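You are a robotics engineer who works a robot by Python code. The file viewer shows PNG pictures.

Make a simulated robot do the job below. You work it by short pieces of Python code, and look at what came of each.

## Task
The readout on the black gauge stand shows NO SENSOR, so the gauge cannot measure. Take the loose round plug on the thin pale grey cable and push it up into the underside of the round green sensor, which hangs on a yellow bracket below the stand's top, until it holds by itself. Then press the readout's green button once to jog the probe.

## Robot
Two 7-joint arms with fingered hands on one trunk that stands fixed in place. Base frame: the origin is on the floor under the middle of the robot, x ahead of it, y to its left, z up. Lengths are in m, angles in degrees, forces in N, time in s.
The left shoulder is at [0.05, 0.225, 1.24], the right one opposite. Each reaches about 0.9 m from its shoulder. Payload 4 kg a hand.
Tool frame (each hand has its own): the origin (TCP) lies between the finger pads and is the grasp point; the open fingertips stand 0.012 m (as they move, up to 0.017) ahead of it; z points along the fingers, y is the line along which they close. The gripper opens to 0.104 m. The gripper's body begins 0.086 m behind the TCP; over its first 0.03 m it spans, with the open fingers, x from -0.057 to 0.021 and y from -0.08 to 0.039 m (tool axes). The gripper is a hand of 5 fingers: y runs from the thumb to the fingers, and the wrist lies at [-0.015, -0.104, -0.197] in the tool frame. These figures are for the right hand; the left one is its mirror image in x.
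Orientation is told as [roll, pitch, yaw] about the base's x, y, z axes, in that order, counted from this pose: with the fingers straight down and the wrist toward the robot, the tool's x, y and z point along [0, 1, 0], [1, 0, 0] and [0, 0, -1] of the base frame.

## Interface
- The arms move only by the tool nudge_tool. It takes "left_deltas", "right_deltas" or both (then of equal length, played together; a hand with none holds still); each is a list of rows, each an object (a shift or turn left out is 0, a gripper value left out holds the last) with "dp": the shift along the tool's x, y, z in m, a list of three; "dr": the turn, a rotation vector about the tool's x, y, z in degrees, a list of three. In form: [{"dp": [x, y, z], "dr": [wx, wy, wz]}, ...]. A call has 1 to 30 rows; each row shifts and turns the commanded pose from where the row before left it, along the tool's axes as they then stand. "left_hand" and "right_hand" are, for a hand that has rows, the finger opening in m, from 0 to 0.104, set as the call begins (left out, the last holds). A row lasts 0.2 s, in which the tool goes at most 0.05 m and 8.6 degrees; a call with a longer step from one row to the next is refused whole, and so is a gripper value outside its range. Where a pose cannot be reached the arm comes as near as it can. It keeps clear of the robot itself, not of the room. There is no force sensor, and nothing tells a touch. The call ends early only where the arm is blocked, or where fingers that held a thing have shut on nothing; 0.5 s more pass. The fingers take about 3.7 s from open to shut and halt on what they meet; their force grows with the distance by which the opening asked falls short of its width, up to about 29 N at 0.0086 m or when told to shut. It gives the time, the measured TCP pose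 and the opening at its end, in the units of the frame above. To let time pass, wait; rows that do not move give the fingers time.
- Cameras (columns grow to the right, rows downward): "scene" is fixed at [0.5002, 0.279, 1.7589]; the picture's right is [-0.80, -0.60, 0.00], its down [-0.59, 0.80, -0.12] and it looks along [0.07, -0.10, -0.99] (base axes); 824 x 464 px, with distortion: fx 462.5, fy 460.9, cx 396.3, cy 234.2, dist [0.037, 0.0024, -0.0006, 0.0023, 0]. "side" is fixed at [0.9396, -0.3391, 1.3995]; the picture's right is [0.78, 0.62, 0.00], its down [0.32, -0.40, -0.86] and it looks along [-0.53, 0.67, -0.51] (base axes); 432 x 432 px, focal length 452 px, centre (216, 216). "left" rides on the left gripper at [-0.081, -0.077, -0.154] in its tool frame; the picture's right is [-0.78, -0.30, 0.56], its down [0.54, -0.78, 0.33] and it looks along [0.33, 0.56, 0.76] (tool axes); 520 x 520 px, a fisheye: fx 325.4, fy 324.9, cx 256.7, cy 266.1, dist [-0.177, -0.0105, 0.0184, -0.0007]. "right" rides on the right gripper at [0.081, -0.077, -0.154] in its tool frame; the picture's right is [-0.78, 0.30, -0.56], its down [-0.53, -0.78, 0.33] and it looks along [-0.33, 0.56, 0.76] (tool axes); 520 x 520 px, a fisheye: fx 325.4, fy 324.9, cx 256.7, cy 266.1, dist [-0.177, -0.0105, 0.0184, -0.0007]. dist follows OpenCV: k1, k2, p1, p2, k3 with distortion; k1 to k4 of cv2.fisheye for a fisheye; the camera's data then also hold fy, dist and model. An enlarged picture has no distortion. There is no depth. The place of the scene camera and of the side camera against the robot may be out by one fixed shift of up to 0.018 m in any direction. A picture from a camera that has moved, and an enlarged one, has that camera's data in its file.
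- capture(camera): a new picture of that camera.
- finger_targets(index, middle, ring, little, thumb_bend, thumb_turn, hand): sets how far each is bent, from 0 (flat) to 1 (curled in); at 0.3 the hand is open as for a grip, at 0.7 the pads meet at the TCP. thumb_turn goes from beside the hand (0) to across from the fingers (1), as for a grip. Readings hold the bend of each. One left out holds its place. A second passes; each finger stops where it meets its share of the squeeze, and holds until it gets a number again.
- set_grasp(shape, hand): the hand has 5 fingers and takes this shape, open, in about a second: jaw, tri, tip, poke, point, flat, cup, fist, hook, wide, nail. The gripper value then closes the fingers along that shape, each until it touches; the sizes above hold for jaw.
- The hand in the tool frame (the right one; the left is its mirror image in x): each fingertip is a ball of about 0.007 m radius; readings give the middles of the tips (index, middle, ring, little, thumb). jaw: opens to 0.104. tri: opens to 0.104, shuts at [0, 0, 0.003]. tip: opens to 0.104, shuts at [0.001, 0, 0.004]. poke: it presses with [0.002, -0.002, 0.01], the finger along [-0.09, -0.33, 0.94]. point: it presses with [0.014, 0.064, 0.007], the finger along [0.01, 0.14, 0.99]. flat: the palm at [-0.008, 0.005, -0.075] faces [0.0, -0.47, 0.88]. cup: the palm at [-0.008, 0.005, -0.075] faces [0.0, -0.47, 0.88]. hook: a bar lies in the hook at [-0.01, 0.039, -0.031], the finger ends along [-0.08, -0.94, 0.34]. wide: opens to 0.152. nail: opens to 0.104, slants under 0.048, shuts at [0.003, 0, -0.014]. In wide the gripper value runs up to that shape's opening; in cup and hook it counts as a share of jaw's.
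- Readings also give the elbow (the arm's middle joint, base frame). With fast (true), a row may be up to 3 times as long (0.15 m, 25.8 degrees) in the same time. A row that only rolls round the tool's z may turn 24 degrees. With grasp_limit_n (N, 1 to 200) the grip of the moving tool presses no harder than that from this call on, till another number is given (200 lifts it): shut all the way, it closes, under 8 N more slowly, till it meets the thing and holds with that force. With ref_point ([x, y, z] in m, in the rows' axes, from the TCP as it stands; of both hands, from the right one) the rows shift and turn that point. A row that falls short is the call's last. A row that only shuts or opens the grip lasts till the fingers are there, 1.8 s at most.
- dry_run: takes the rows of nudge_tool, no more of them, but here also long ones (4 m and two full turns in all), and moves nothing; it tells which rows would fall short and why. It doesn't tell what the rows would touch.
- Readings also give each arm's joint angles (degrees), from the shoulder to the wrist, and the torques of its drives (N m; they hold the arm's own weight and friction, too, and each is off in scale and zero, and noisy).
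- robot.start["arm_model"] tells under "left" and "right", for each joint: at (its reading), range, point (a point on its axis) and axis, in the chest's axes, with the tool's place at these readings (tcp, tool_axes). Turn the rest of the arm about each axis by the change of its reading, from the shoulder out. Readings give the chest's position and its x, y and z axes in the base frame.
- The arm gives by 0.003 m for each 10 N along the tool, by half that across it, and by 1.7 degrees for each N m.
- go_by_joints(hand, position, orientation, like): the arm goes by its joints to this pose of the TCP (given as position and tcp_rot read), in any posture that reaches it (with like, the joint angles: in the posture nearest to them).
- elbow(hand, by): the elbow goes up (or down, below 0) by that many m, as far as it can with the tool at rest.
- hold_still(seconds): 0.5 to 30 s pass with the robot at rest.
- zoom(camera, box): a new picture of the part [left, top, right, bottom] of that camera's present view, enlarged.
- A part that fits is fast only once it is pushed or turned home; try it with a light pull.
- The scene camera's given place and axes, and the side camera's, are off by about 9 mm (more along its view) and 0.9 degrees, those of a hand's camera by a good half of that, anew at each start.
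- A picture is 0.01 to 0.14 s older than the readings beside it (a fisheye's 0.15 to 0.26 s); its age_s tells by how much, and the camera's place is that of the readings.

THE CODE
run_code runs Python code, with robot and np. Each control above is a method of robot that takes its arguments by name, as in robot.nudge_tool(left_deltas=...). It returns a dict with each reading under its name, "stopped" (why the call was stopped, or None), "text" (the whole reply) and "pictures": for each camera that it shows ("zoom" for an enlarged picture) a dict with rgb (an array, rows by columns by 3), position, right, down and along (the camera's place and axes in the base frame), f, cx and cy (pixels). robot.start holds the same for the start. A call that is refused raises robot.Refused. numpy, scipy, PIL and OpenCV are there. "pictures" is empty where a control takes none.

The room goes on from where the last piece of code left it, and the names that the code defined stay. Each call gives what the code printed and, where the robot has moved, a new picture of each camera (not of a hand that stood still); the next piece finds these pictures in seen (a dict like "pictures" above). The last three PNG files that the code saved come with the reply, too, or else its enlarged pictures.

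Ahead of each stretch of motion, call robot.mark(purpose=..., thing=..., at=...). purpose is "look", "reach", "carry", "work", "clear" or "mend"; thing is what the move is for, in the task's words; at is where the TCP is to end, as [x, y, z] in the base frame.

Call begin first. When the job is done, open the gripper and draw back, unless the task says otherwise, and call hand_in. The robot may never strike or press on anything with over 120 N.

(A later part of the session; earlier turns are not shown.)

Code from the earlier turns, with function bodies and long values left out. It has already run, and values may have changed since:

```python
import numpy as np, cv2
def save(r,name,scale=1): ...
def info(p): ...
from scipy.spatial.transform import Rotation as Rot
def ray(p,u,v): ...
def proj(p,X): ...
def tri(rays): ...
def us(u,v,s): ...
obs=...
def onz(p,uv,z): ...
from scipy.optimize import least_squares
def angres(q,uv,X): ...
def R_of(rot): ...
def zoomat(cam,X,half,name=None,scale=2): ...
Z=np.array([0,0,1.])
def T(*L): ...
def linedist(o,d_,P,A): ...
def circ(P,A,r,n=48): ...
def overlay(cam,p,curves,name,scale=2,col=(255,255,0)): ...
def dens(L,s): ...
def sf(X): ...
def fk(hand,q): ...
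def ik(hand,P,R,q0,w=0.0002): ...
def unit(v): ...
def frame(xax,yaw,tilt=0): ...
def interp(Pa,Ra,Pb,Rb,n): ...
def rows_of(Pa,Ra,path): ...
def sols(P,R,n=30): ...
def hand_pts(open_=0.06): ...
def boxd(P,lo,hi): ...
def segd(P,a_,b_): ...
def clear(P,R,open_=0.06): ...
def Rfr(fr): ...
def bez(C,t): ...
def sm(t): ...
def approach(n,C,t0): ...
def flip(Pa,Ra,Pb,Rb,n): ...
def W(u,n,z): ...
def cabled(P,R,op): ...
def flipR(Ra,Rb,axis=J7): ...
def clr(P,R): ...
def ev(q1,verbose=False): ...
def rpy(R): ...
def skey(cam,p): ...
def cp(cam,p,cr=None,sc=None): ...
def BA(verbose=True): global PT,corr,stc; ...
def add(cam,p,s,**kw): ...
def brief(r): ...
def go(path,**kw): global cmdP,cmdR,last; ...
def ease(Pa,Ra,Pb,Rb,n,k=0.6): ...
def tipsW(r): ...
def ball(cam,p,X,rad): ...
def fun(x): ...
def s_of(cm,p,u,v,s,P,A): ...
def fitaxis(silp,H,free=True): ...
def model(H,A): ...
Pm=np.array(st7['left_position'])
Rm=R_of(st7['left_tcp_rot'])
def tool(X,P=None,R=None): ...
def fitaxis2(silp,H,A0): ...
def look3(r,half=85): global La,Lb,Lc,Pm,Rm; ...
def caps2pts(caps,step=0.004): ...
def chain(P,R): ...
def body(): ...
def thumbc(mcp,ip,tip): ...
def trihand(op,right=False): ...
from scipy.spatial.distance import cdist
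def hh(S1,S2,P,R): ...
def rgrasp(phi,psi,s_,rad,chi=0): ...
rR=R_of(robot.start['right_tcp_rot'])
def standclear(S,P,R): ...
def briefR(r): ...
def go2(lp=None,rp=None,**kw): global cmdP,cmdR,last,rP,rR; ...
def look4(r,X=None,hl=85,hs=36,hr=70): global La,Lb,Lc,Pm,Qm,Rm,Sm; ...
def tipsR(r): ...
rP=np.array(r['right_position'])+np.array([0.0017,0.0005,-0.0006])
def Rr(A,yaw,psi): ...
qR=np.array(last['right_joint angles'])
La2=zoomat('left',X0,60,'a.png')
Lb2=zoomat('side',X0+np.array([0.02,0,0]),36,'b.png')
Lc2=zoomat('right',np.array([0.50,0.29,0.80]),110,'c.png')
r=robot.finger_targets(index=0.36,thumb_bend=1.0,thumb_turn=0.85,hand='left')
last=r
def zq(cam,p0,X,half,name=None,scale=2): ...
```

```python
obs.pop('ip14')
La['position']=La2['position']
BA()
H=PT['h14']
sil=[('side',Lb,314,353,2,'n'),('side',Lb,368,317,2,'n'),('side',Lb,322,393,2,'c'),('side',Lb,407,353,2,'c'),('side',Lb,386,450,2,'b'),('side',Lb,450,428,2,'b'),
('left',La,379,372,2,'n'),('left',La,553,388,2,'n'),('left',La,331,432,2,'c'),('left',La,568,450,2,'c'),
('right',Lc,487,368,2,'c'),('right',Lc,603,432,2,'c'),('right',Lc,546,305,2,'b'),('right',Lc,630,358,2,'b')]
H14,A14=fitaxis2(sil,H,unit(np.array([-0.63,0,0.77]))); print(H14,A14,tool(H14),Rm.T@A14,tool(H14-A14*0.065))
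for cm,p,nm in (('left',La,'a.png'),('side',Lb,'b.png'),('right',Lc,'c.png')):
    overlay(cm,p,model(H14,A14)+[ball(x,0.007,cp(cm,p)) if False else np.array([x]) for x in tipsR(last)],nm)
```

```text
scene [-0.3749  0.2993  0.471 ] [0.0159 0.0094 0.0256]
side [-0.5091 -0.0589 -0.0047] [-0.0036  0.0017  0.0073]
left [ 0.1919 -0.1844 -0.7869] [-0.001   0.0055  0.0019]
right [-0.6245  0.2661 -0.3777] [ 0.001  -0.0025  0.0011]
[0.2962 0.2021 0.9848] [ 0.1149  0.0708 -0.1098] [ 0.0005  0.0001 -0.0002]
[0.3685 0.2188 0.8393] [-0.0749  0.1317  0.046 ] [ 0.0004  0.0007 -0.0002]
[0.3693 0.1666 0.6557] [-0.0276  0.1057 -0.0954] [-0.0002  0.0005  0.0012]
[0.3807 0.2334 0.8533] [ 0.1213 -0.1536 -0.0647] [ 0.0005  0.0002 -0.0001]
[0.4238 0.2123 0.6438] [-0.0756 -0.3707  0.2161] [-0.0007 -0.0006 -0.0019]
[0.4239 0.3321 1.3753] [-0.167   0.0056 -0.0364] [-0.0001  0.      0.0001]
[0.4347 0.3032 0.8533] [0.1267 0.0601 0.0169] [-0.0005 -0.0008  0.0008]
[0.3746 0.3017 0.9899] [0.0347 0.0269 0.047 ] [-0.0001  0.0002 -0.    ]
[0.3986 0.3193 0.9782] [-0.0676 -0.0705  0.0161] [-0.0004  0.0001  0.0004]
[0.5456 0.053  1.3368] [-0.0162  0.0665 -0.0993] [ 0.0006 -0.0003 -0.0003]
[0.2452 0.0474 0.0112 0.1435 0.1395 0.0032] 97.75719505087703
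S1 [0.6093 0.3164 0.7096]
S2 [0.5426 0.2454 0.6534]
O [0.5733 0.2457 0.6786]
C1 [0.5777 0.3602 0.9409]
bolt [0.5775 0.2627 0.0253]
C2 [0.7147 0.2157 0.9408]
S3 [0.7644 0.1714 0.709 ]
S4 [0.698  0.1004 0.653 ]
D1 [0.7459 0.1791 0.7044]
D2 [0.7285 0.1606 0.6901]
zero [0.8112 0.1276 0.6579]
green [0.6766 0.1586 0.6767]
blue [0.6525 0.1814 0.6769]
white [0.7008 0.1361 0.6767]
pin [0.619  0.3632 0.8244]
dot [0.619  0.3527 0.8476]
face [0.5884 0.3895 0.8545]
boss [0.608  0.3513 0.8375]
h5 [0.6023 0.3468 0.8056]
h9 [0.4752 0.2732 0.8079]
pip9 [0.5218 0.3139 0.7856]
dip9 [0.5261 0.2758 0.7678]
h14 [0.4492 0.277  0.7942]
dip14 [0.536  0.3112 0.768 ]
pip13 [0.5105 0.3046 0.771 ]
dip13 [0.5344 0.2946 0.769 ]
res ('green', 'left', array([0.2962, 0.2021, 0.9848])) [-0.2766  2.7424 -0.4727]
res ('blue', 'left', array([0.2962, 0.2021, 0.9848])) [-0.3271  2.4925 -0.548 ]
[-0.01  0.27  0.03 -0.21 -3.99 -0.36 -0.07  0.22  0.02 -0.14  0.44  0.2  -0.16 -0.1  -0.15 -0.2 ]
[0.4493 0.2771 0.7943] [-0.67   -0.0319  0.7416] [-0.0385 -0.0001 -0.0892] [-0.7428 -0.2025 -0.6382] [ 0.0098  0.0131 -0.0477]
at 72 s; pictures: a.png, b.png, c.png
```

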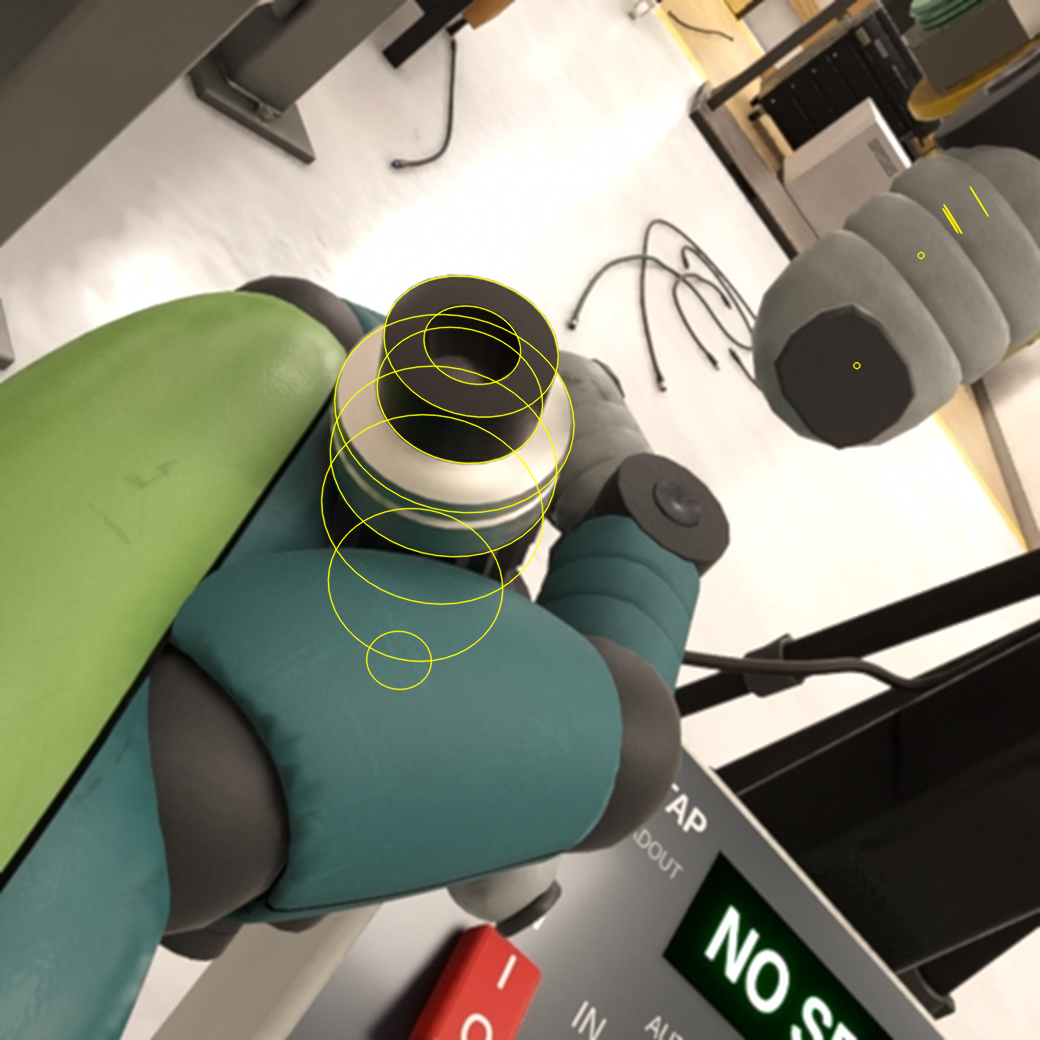

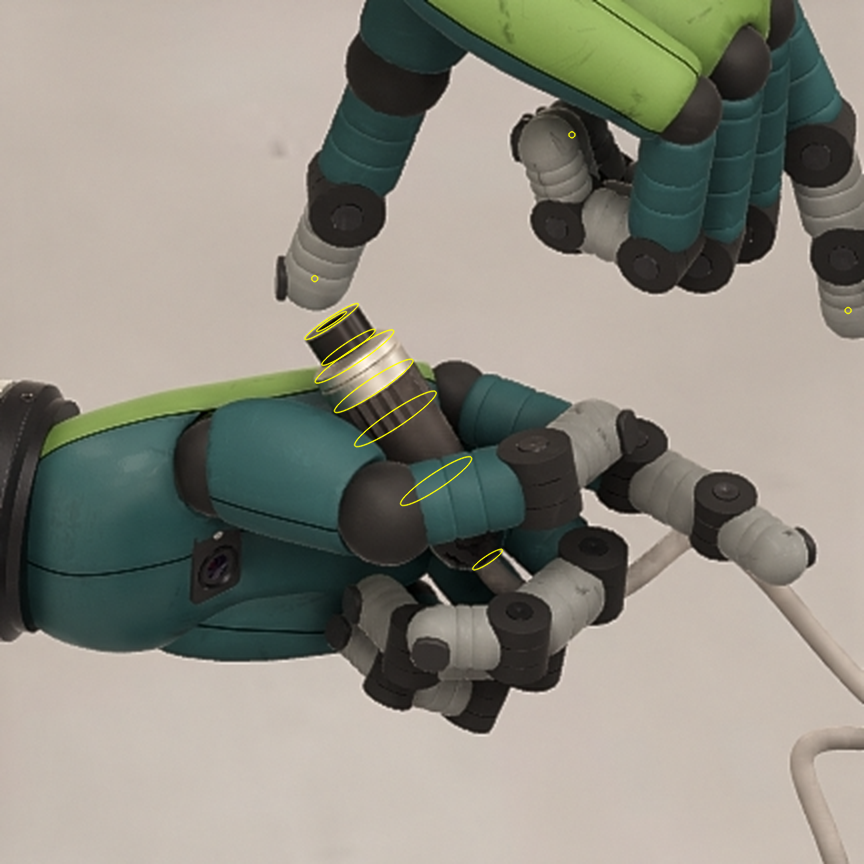

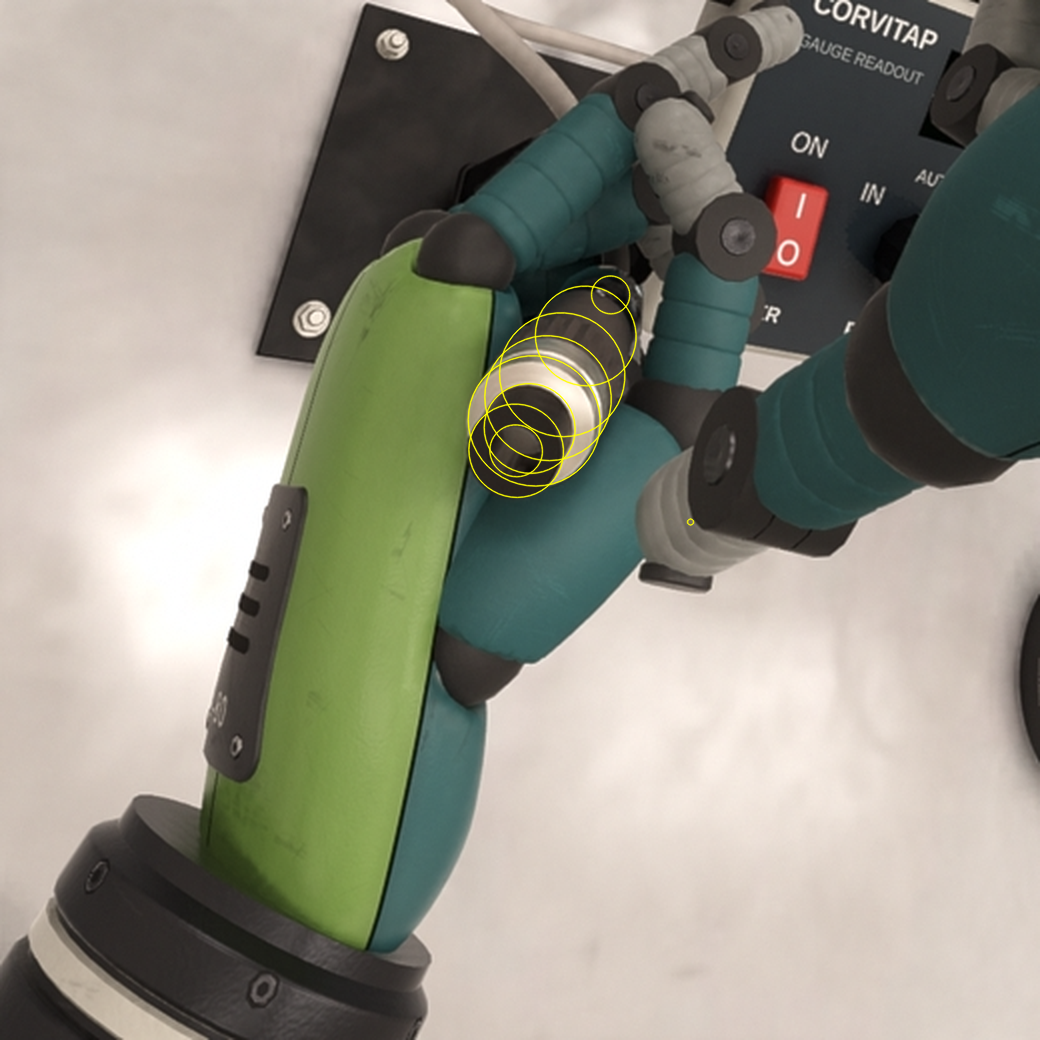

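```python
th=[('left',La,uv) for uv in [(230,565),(290,550),(350,548),(420,556),(500,582),(560,618),(400,888),(500,865)]]+[('side',Lb,uv) for uv in [(230,404),(260,399),(300,403),(340,422),(370,446),(280,540),(320,550)]]+[('right',Lc,uv) for uv in [(446,580),(460,545),(490,497),(560,645),(600,610),(640,565)]]
rays=[ray(cp(cm,p),*us(*uv,2)) for cm,p,uv in th]
rays=[(tool(o),Rm.T@d) for o,d in rays]
def EM(x): return np.diag(1/x[3:6])@Rot.from_rotvec(x[6:9]).as_matrix().T
def f_(x):
    M=EM(x); r=[]
    for o,d in rays:
        o2=M@(o-x[:3]); d2=unit(M@d); r.append(np.linalg.norm(o2-d2*(o2@d2))-1)
    return np.r_[r,(x[5]-0.033)*5,x[8]*0.01]
s=least_squares(f_,np.array([-0.009,-0.02,-0.073,0.015,0.015,0.03,-0.3,0,0]),x_scale=[.01]*6+[1]*3); print(s.x.round(4),s.fun.round(3))
g=np.random.default_rng(0).normal(size=(20000,3)); g/=np.linalg.norm(g,axis=1)[:,None]
TH=Pm+(s.x[:3]+g@np.linalg.inv(EM(s.x)).T)@Rm.T; print('thenar top',TH[TH[:,2].argmax()])
C=H14-A14*0.0037; print('centre',C)
SL=caps2pts(body()[4:7]); SL[:,:3]=Pm+SL[:,:3]@Rm.T
for yaw in (85,93,100,108):
  for psi in (-20,-30,-40):
    R=Rr(A14,yaw,psi); P=C-R@np.array([0.0005,0,0.0035])
    d=[cdist([C-R[:,1]*k],TH).min()-0.0075 for k in (0.0147,0.018,0.021)]
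    q,e=ik('right',P,R,qR)
    print(yaw,psi,np.round(d,4),'hh',round(hh(SL,trihand(0.026,True),P,R)[0],3),q.round(0),round(e,4))
```

```text
[-0.0126 -0.0191 -0.0766  0.0152  0.013   0.0254 -0.2367 -0.0417 -0.7027] [ 0.091  0.065  0.032  0.013  0.023  0.07  -0.062 -0.013 -0.025 -0.061 -0.055 -0.066 -0.047  0.027  0.012 -0.046 -0.039 -0.007  0.058  0.005 -0.027 -0.038
 -0.007]
thenar top [0.4566 0.2567 0.7837]
centre [0.4518 0.2773 0.7916]
85 -20 [-0.0001 -0.0012 -0.0017] hh 0.025 [  68.  -10. -112.   72.   32.  -29.   30.] 0.0001
85 -30 [-0.0001 -0.0012 -0.0017] hh 0.017 [  65.  -10. -112.   74.   14.  -37.   36.] 0.0001
85 -40 [-0.0001 -0.0012 -0.0017] hh 0.003 [  63.  -12. -115.   75.    0.  -45.   42.] 0.0001
93 -20 [0.0014 0.0007 0.0006] hh 0.03 [  70.  -13. -111.   67.   53.  -30.    3.] 0.0003
93 -30 [0.0014 0.0007 0.0006] hh 0.02 [  71.  -14. -117.   72.   30.  -32.   24.] 0.0001
93 -40 [0.0014 0.0007 0.0006] hh 0.01 [  68.  -14. -118.   75.   12.  -39.   31.] 0.0001
100 -20 [0.0029 0.0026 0.0028] hh 0.036 [  64.  -14. -101.   63.   60.  -40.  -21.] 0.0003
100 -30 [0.0029 0.0026 0.0028] hh 0.023 [  74.  -17. -120.   69.   45.  -30.    8.] 0.0002
100 -40 [0.0029 0.0026 0.0028] hh 0.013 [  73.  -16. -122.   73.   23.  -35.   22.] 0.0001
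108 -20 [0.0047 0.0048 0.0053] hh 0.042 [ 62. -17. -96.  58.  62. -48. -36.] 0.0003
108 -30 [0.0047 0.0048 0.0053] hh 0.027 [  71.  -17. -113.   66.   56.  -36.  -18.] 0.0003
108 -40 [0.0047 0.0048 0.0053] hh 0.014 [  79.  -20. -128.   71.   35.  -30.   12.] 0.0001
at 72 s; pictures: none, as the robot has not moved
```

```python
RG=Rr(A14,100,-30); PG=C-RG@np.array([0.0005,0,0.0035])
def blend(Pa,Ra,Pm_,Pb,Rb,n,frac=0.8):
    w=Rot.from_matrix(Ra.T@Rb).as_rotvec(); out=[]
    for t in np.linspace(0,1,n+1)[1:]:
        s_=0.6*sm(t)+0.4*t; tr=min(1,t/frac); sr=0.6*sm(tr)+0.4*tr
        out.append(((1-s_)**3*Pa+3*(1-s_)*s_*Pm_+s_**3*Pb,Ra@Rot.from_rotvec(w*sr).as_matrix()))
    return out
pathR=blend(rP,rR,PG-RG[:,2]*0.045,PG-RG[:,2]*0.007,RG,18,0.8)
for P,R in pathR[::2]: print(P.round(3),np.round(rpy(R)))
d=robot.dry_run(right_deltas=rows_of(rP,rR,pathR+[(PG,RG)])); print(d['text'])
RU=Rot.from_rotvec(np.cross(A14,Z)/np.linalg.norm(np.cross(A14,Z))*np.arccos(A14[2])).as_matrix()@RG
for Pq in ([0.50,0.26,0.815],[0.50,0.24,0.82],[0.49,0.22,0.83]):
    d=robot.dry_run(right_deltas=rows_of(rP,rR,pathR+[(PG,RG)]+ease(PG,RG,np.array(Pq),RU,8))); print(Pq,d['text'][:400]); print(ik('right',np.array(Pq),RU,qR))
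```

```text
[0.501 0.291 0.824] [-1. -0. 35.]
[0.484 0.288 0.826] [-5. -1. 43.]
[0.465 0.285 0.828] [-10.  -2.  54.]
[0.45  0.282 0.829] [-15.  -1.  66.]
[0.44  0.28  0.828] [-21.   0.  78.]
[0.436 0.278 0.824] [-26.   3.  88.]
[0.437 0.278 0.818] [-29.   5.  96.]
[0.441 0.278 0.811] [-30.   7. 100.]
[0.445 0.278 0.803] [-30.   7. 100.]
every row is in reach
right fingertips at the last pose, as now bent (base frame): [[0.442, 0.334, 0.787], [0.435, 0.276, 0.84], [0.445, 0.276, 0.856], [0.451, 0.278, 0.867], [0.462, 0.22, 0.8]]
[0.5, 0.26, 0.815] right hand would fall short: row 25, 26, 27 (row 25: the arm would meet the robot's body; short by 0.004 m and 3.0 degrees; no clear posture reaches the last pose from here; it does with the tool turned by [25.0, -16.0, -4.0] degrees about the base axes)
right fingertips at the last pose, as now bent (base frame): [[0.487, 0.317, 0.813], [0.519, 0.26, 0.86], [0.536, 0.261, 0.864], [0.548, 0.263, 0
(array([ 65.3163, -23.    , -89.4076,  23.2654, 111.3558, -60.3586, -65.2977]), np.float64(0.1713275735871424))
[0.5, 0.24, 0.82] right hand would fall short: row 26, 27 (row 26: the arm would meet the robot's body; short by 0.004 m and 2.0 degrees; no clear posture reaches the last pose from here; it does with the tool turned by [25.0, -16.0, -4.0] degrees about the base axes)
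right fingertips at the last pose, as now bent (base frame): [[0.487, 0.297, 0.818], [0.519, 0.24, 0.864], [0.536, 0.241, 0.869], [0.549, 0.243, 0.87
(array([ 65.8352, -23.    , -88.2935,  20.9008, 111.598 , -64.0322, -67.1701]), np.float64(0.0693678073821828))
[0.49, 0.22, 0.83] every row is in reach
right fingertips at the last pose, as now bent (base frame): [[0.477, 0.277, 0.828], [0.509, 0.22, 0.875], [0.526, 0.221, 0.879], [0.539, 0.223, 0.884], [0.503, 0.162, 0.828]]
(array([ 57.2266, -19.2468, -58.5037,  32.4094,  77.0184, -73.6651, -60.8388]), np.float64(0.00045731896526927273))
at 75 s; pictures: scene, side
```

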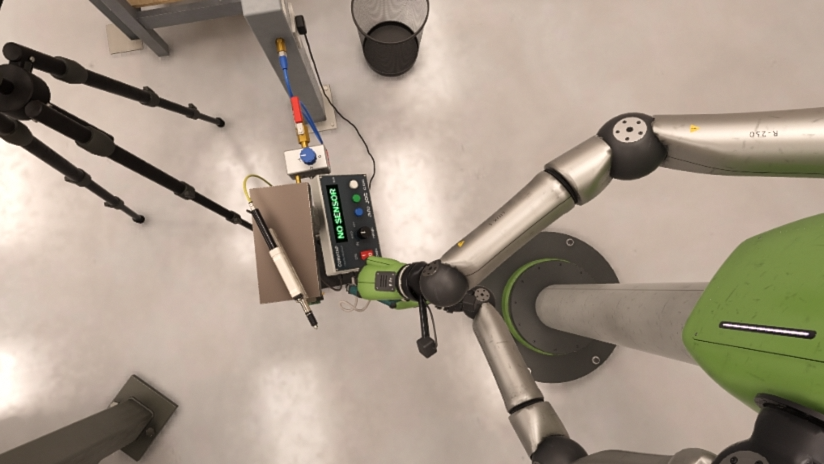

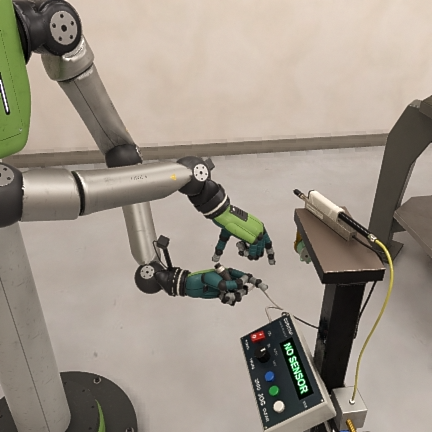

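```python
robot.mark(purpose='mend',thing='round plug',at=PG.round(4).tolist())
r=go2(None,pathR,right_hand=0.028)
print(list(r['pictures']))
look4(r,X=H14,hl=110,hs=36,hr=60)
for cm,p,nm in (('left',La,'a.png'),('side',Lb,'b.png'),('right',Lc,'c.png')):
    overlay(cm,p,model(H14,A14)[:3]+[ball(cm,p,x,0.007) for x in tipsR(last)[[0,2]]],nm)
```

```text
t 79.4 stopped None pos [0.5367, 0.2569, 0.7571] rot [-90.8, 2.4, 77.9] open 0.0311
 err mm [ 0.7822  0.1869 -0.0384] deg [ 0.0709 -0.0496 -0.082 ]
 q [3.7, 23.1, -43.8, 74.0, 97.3, 63.2, 33.6] tau [8.47, 4.48, 2.57, 5.52, -0.61, 0.61, -0.2]
 bend [0.35, 0.88, 1.0, 1.0, 1.0, 0.89] tips [[-0.0063, 0.0527, 0.0036], [0.0095, -0.0133, -0.0348], [-0.0152, 0.032, -0.0358]]
R pos [0.4461, 0.2776, 0.8008] rot [-29.9, 6.4, 100.0] open 0.0277 err mm [-0.7585  0.122  -0.0571]
 q [53.6, -10.2, -91.3, 71.0, 35.2, -46.4, -19.6]  bend [0.59, 0.93, 0.95, 0.96, 0.59, 1.0] tips [[0.0007, 0.0209, 0.0045], [-0.0093, -0.0031, -0.0471], [-0.0007, -0.0224, 0.003]]
[]
at 79 s; pictures: scene, right, side, a.png, b.png, c.png
```

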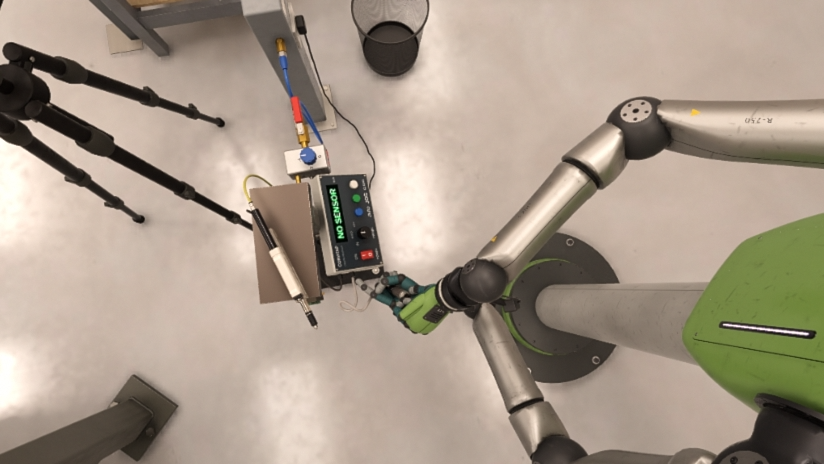

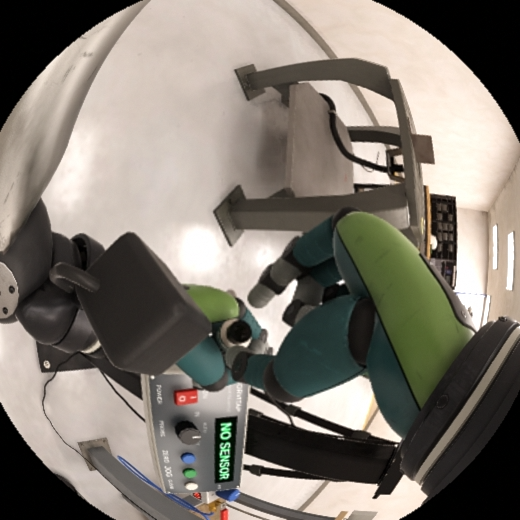

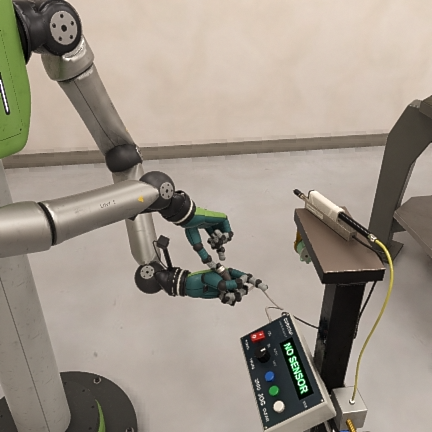

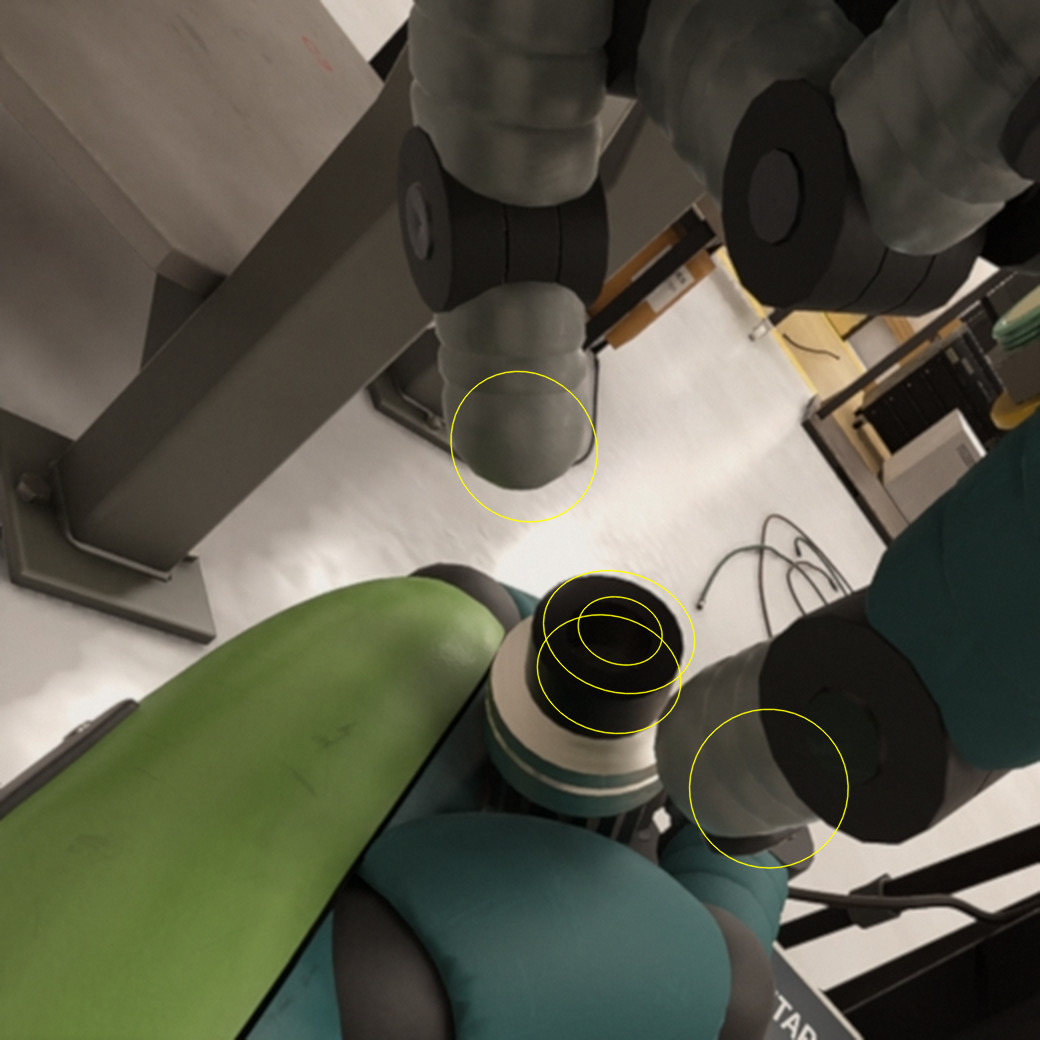

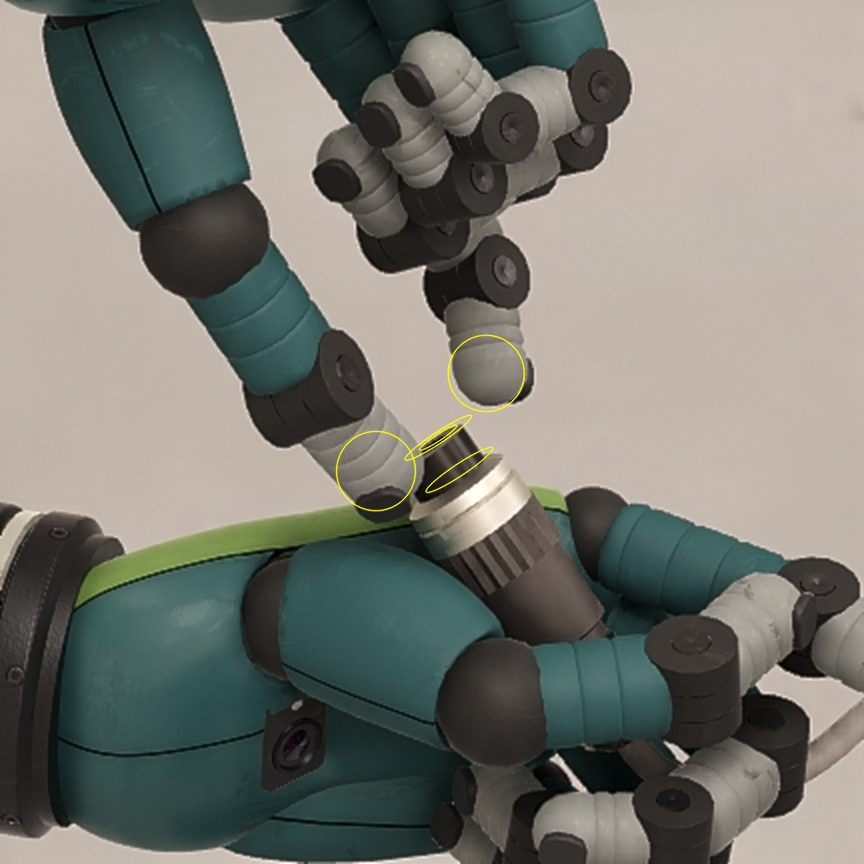

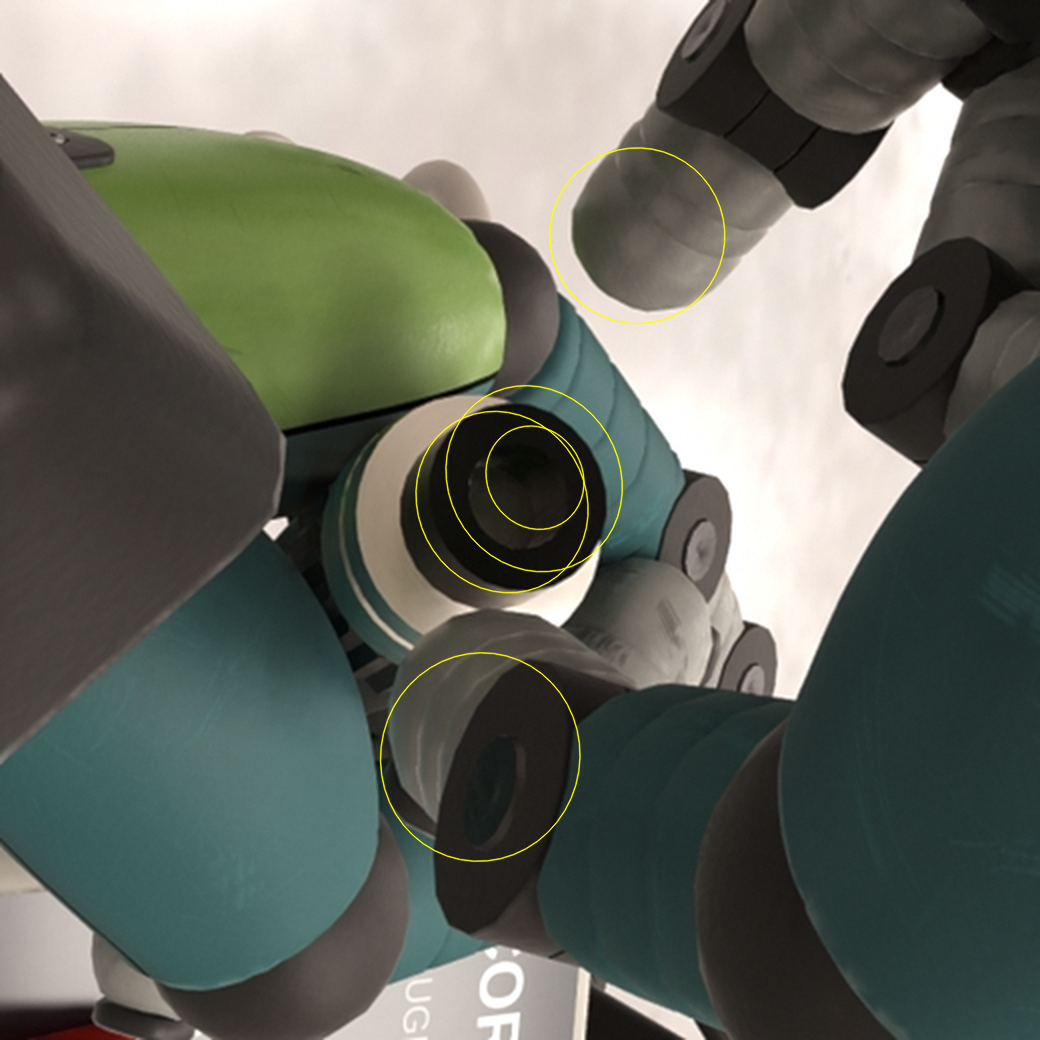

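```python
st15=last
def toolR(X): return Sm.T@(X-Qm)
M={}
for nm,a,b,c in [('idx',(517,417),(488,369),(658,226)),('thm',(740,755),(385,481),(490,712)),('nose',(608,636),(434,443),(519,497))]:
    for lab,L in (('LS',[('left',La,*a,2),('side',Lb,*b,2)]),('RS',[('right',Lc,*c,2),('side',Lb,*b,2)]),('all',[('left',La,*a,2),('right',Lc,*c,2),('side',Lb,*b,2)])):
        X,e=T(*L); M[nm,lab]=X; print(nm,lab,X.round(4),(toolR(X)*1000).round(1),(e*1000).round(1))
print(Sm.T@A14)
for lab in ('LS','RS','all'):
    c_=M['nose',lab]-A14*0.0037; print(lab,'mid->centre in R',Sm.T@(c_-(M['idx',lab]+M['thm',lab])/2)*1000,'line',Sm.T@unit(M['idx',lab]-M['thm',lab]))
```

```text
idx LS [0.4433 0.3    0.7946] [ 0.9 23.1  3.7] [0.9 0.9]
idx RS [0.4442 0.2988 0.7952] [ 0.  21.7  3.7] [0.5 0.5]
idx all [0.4437 0.2995 0.7951] [ 0.4 22.5  3.5] [1.2 0.8 0.9]
thm LS [0.4523 0.2592 0.7986] [ -0.3 -18.9   5.2] [1.5 1.5]
thm RS [0.4528 0.2586 0.7985] [ -0.6 -19.4   5.5] [1.2 1.2]
thm all [0.4525 0.2592 0.7989] [ -0.7 -18.9   5.1] [1.3 0.6 1.8]
nose LS [0.4487 0.2769 0.7931] [ 1.8 -0.3  8. ] [0.1 0.1]
nose RS [0.4496 0.2755 0.794 ] [ 0.9 -1.9  7.7] [0.2 0.2]
nose all [0.4491 0.2761 0.7935] [ 1.3 -1.2  7.8] [1.  1.  0.1]
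[ 0.2047  0.0018 -0.9788]
LS mid->centre in R [ 0.7156 -2.4398  7.136 ] line [ 0.029   0.999  -0.0349]
RS mid->centre in R [ 0.4029 -3.0951  6.7275] line [ 0.0148  0.999  -0.0431]
all mid->centre in R [ 0.7302 -2.9598  7.1824] line [ 0.0263  0.999  -0.0374]
at 79 s; pictures: none, as the robot has not moved
```

```python
PG2=rP+rR@np.array([0.0005,-0.0016,0.0073])
r=go2(None,ease(rP,rR,PG2,rR,3),right_hand=0.023)
look4(r,X=H14,hl=80,hs=36,hr=60)
for cm,p,nm in (('left',La,'a.png'),('side',Lb,'b.png'),('right',Lc,'c.png')):
    p2=dict(p); p2['rgb']=np.uint8(255*(p['rgb']/255.)**0.65)
    overlay(cm,p2,[ball(cm,p,x,0.007) for x in tipsR(last)[[0,2]]],nm)
```

```text
t 80.6 stopped None pos [0.5367, 0.2569, 0.7571] rot [-90.8, 2.4, 77.9] open 0.0303
 err mm [ 0.7822  0.1869 -0.0384] deg [ 0.0709 -0.0496 -0.082 ]
 q [3.7, 23.2, -43.8, 74.0, 97.3, 63.1, 33.6] tau [8.32, 4.01, 2.86, 5.68, -0.62, 0.61, -0.24]
 bend [0.36, 0.88, 1.0, 1.0, 0.98, 0.89] tips [[-0.0063, 0.0527, 0.0036], [0.0095, -0.0133, -0.0348], [-0.0149, 0.0314, -0.0353]]
R pos [0.4492, 0.2744, 0.7947] rot [-29.9, 6.4, 100.0] open 0.022 err mm [-1.2325 -1.3346  0.1901]
 q [53.3, -10.2, -91.4, 69.8, 35.5, -45.3, -20.4]  bend [0.6, 0.93, 0.95, 0.96, 0.62, 1.0] tips [[0.0, 0.0178, 0.0042], [-0.0093, -0.0031, -0.0471], [0.0, -0.0199, 0.0031]]
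at 81 s; pictures: scene, right, side, a.png, b.png, c.png
```

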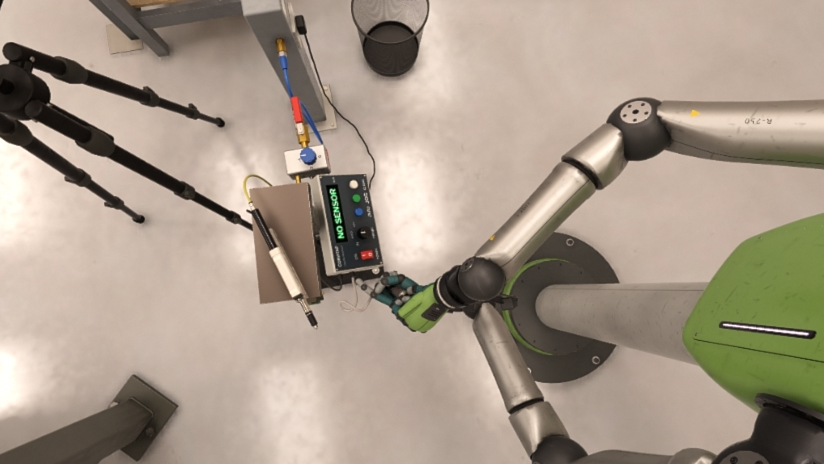

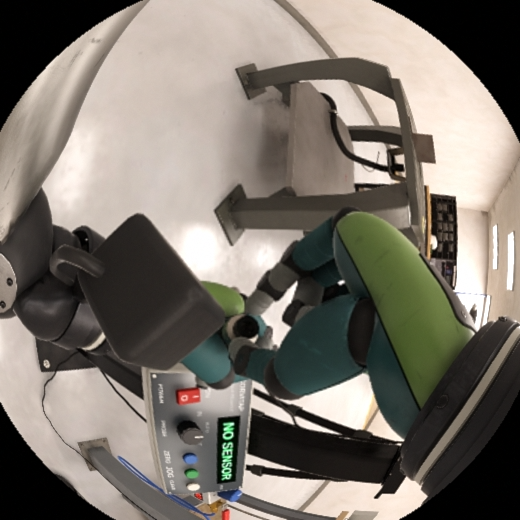

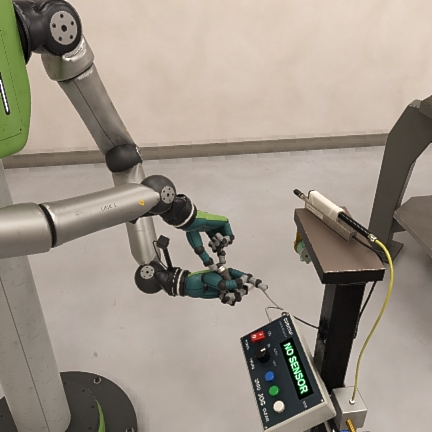

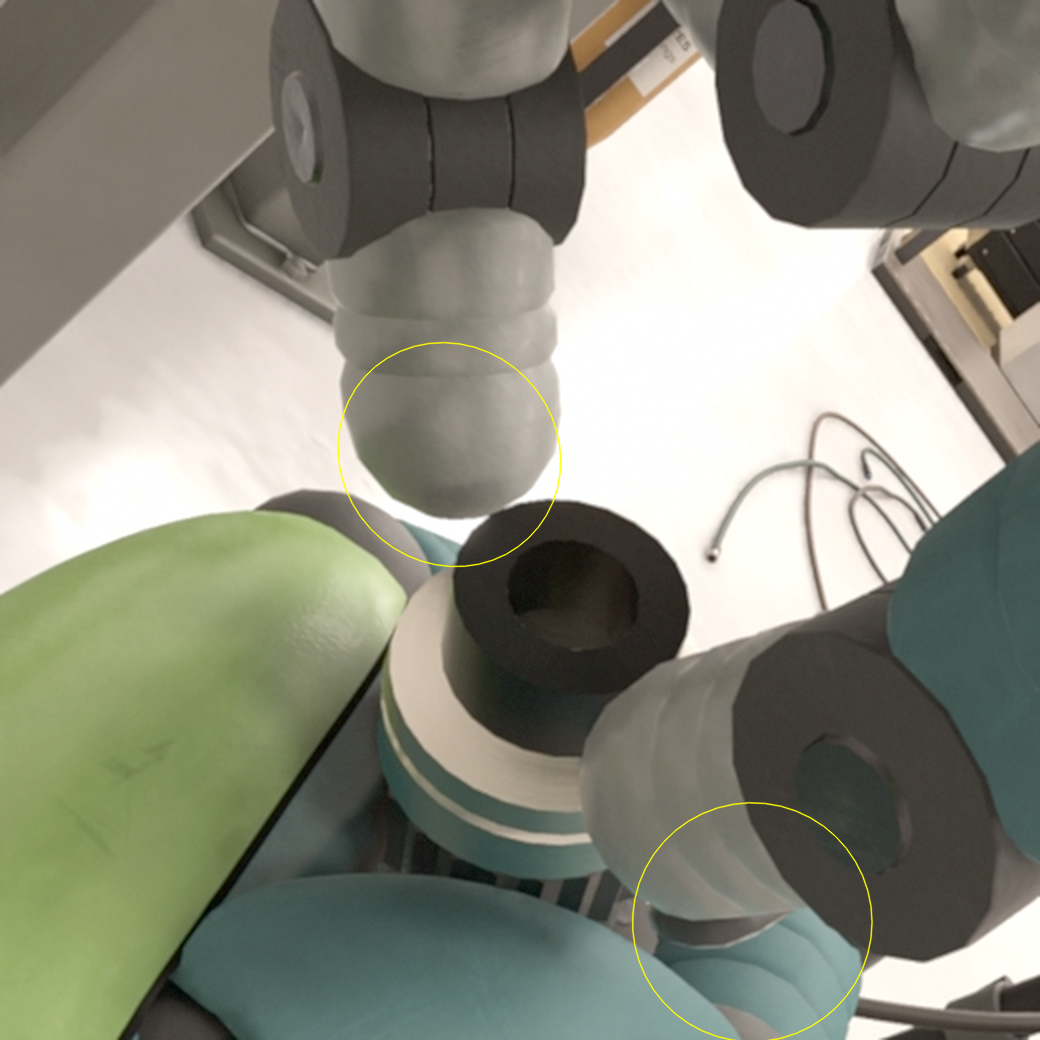

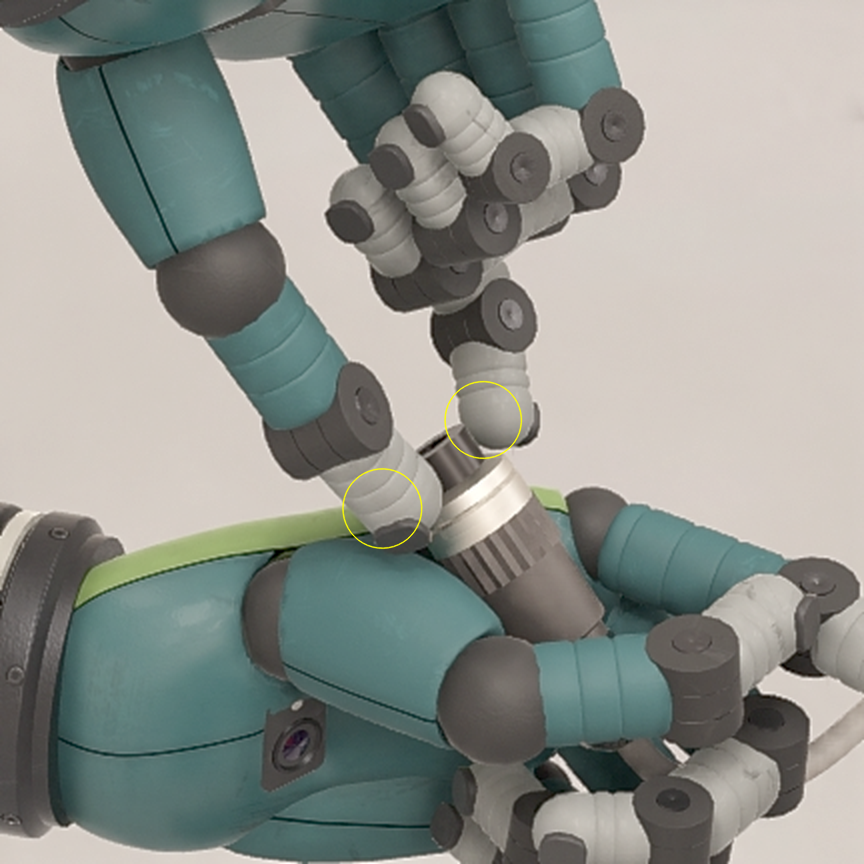

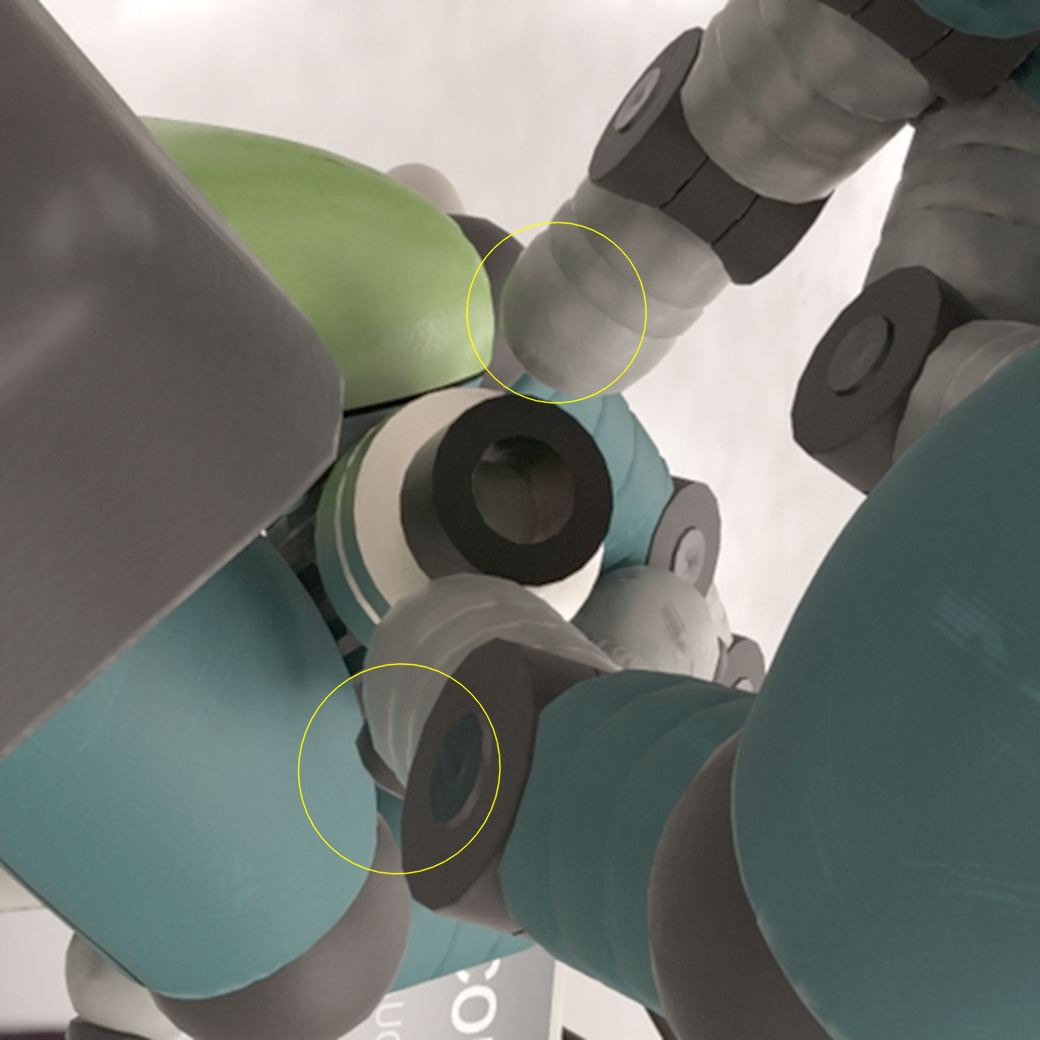

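```python
st16=last
def meas(items,A):
    M={}
    for nm,a,b,c in items:
        for lab,L in (('LS',[('left',La,*a,2),('side',Lb,*b,2)]),('RS',[('right',Lc,*c,2),('side',Lb,*b,2)]),('LR',[('left',La,*a,2),('right',Lc,*c,2)]),('all',[('left',La,*a,2),('right',Lc,*c,2),('side',Lb,*b,2)])):
            X,e=T(*L); M[nm,lab]=X; print(nm,lab,X.round(4),(toolR(X)*1000).round(1),(e*1000).round(1))
    for lab in ('LS','RS','all'):
        c_=M['nose',lab]-A*0.0037; print(lab,'mid->centre in R',Sm.T@(c_-(M['idx',lab]+M['thm',lab])/2)*1000,'line',Sm.T@(M['idx',lab]-M['thm',lab])*1000)
    return M
M=meas([('idx',(451,407),(496,413),(587,308)),('thm',(708,790),(401,505),(478,680)),('nose',(572,595),(434,443),(523,490))],A14)
print(toolR(np.array(Lc['position'])),Sm.T@Lc['along'],tool(np.array(La['position'])))
```

```text
idx LS [0.4489 0.2952 0.7896] [-1.5 21.   4.1] [0.6 0.6]
idx RS [0.4498 0.2938 0.7902] [-2.3 19.4  4. ] [0.1 0.1]
idx LR [0.4461 0.2918 0.7924] [ 0.2 17.8  0.3] [0.8 0.8]
idx all [0.4493 0.2945 0.79  ] [-1.9 20.2  3.9] [1.1 0.9 0.5]
thm LS [0.454  0.2621 0.7931] [ -0.7 -12.7   3.9] [2.4 2.4]
thm RS [0.455  0.2615 0.7939] [ -1.8 -13.5   3.7] [2.5 2.5]
thm LR [0.4583 0.2657 0.793 ] [-5.  -9.9  6.1] [0.6 0.6]
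thm all [0.4545 0.2624 0.7941] [ -1.7 -12.6   3.4] [1.6 1.9 3.2]
nose LS [0.4487 0.277  0.7933] [0.6 2.8 0.9] [0.4 0.4]
nose RS [0.4496 0.2759 0.7942] [-0.4  1.5  0.6] [0.3 0.3]
nose LR [0.4491 0.2767 0.794 ] [-0.   2.3  0.5] [0.8 0.8]
nose all [0.4491 0.2766 0.7938] [0.  2.2 0.7] [0.9 0.8 0.5]
LS mid->centre in R [ 0.927  -1.3171  0.5876] line [-0.7281 33.6478  0.19  ]
RS mid->centre in R [ 0.9023 -1.4804  0.3689] line [-0.441  32.8747  0.2843]
all mid->centre in R [ 1.0918 -1.5922  0.6983] line [-0.1366 32.7257  0.5246]
[ 0.0795 -0.0743 -0.1556] [-0.3366  0.5557  0.7603] [-0.0812 -0.0759 -0.1555]
at 81 s; pictures: none, as the robot has not moved
```

```python
PG3=rP+rR@np.array([0.0006,0,0.0004])
r=go2(None,[(PG3,rR)]*4,right_hand=0.0,grasp_limit_n=7)
look4(r,X=H14,hl=80,hs=36,hr=60)
def show3(curves=lambda cm,p:[]):
    for cm,p,nm in (('left',La,'a.png'),('side',Lb,'b.png'),('right',Lc,'c.png')):
        p2=dict(p); p2['rgb']=np.uint8(255*(p['rgb']/255.)**0.7)
        overlay(cm,p2,curves(cm,p),nm)
show3(lambda cm,p:[ball(cm,p,x,0.007) for x in tipsR(last)[[0,2]]])
```

```text
t 82.3 stopped None pos [0.5372, 0.2565, 0.757] rot [-91.0, 2.4, 78.0] open 0.0292
 err mm [ 1.2822 -0.2131 -0.1384] deg [ 0.0294 -0.245   0.0265]
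 q [3.9, 23.1, -43.9, 73.7, 97.1, 63.2, 34.0] tau [8.78, 4.31, 2.72, 5.62, -0.76, 1.1, -0.17]
 bend [0.35, 0.88, 1.0, 1.0, 1.0, 0.88] tips [[-0.0062, 0.0529, 0.0046], [0.0104, -0.0141, -0.0331], [-0.0169, 0.0347, -0.035]]
R pos [0.4487, 0.2747, 0.7945] rot [-30.0, 6.3, 100.1] open 0.0092 err mm [-1.4305 -0.9066  0.6323]
 q [53.3, -10.2, -91.4, 69.8, 35.5, -45.2, -20.4]  bend [0.66, 0.99, 1.0, 1.0, 0.65, 1.0] tips [[0.0008, 0.0118, 0.0043], [-0.009, -0.0035, -0.0559], [-0.0005, -0.0143, 0.0035]]
at 82 s; pictures: scene, right, side, a.png, b.png, c.png
```

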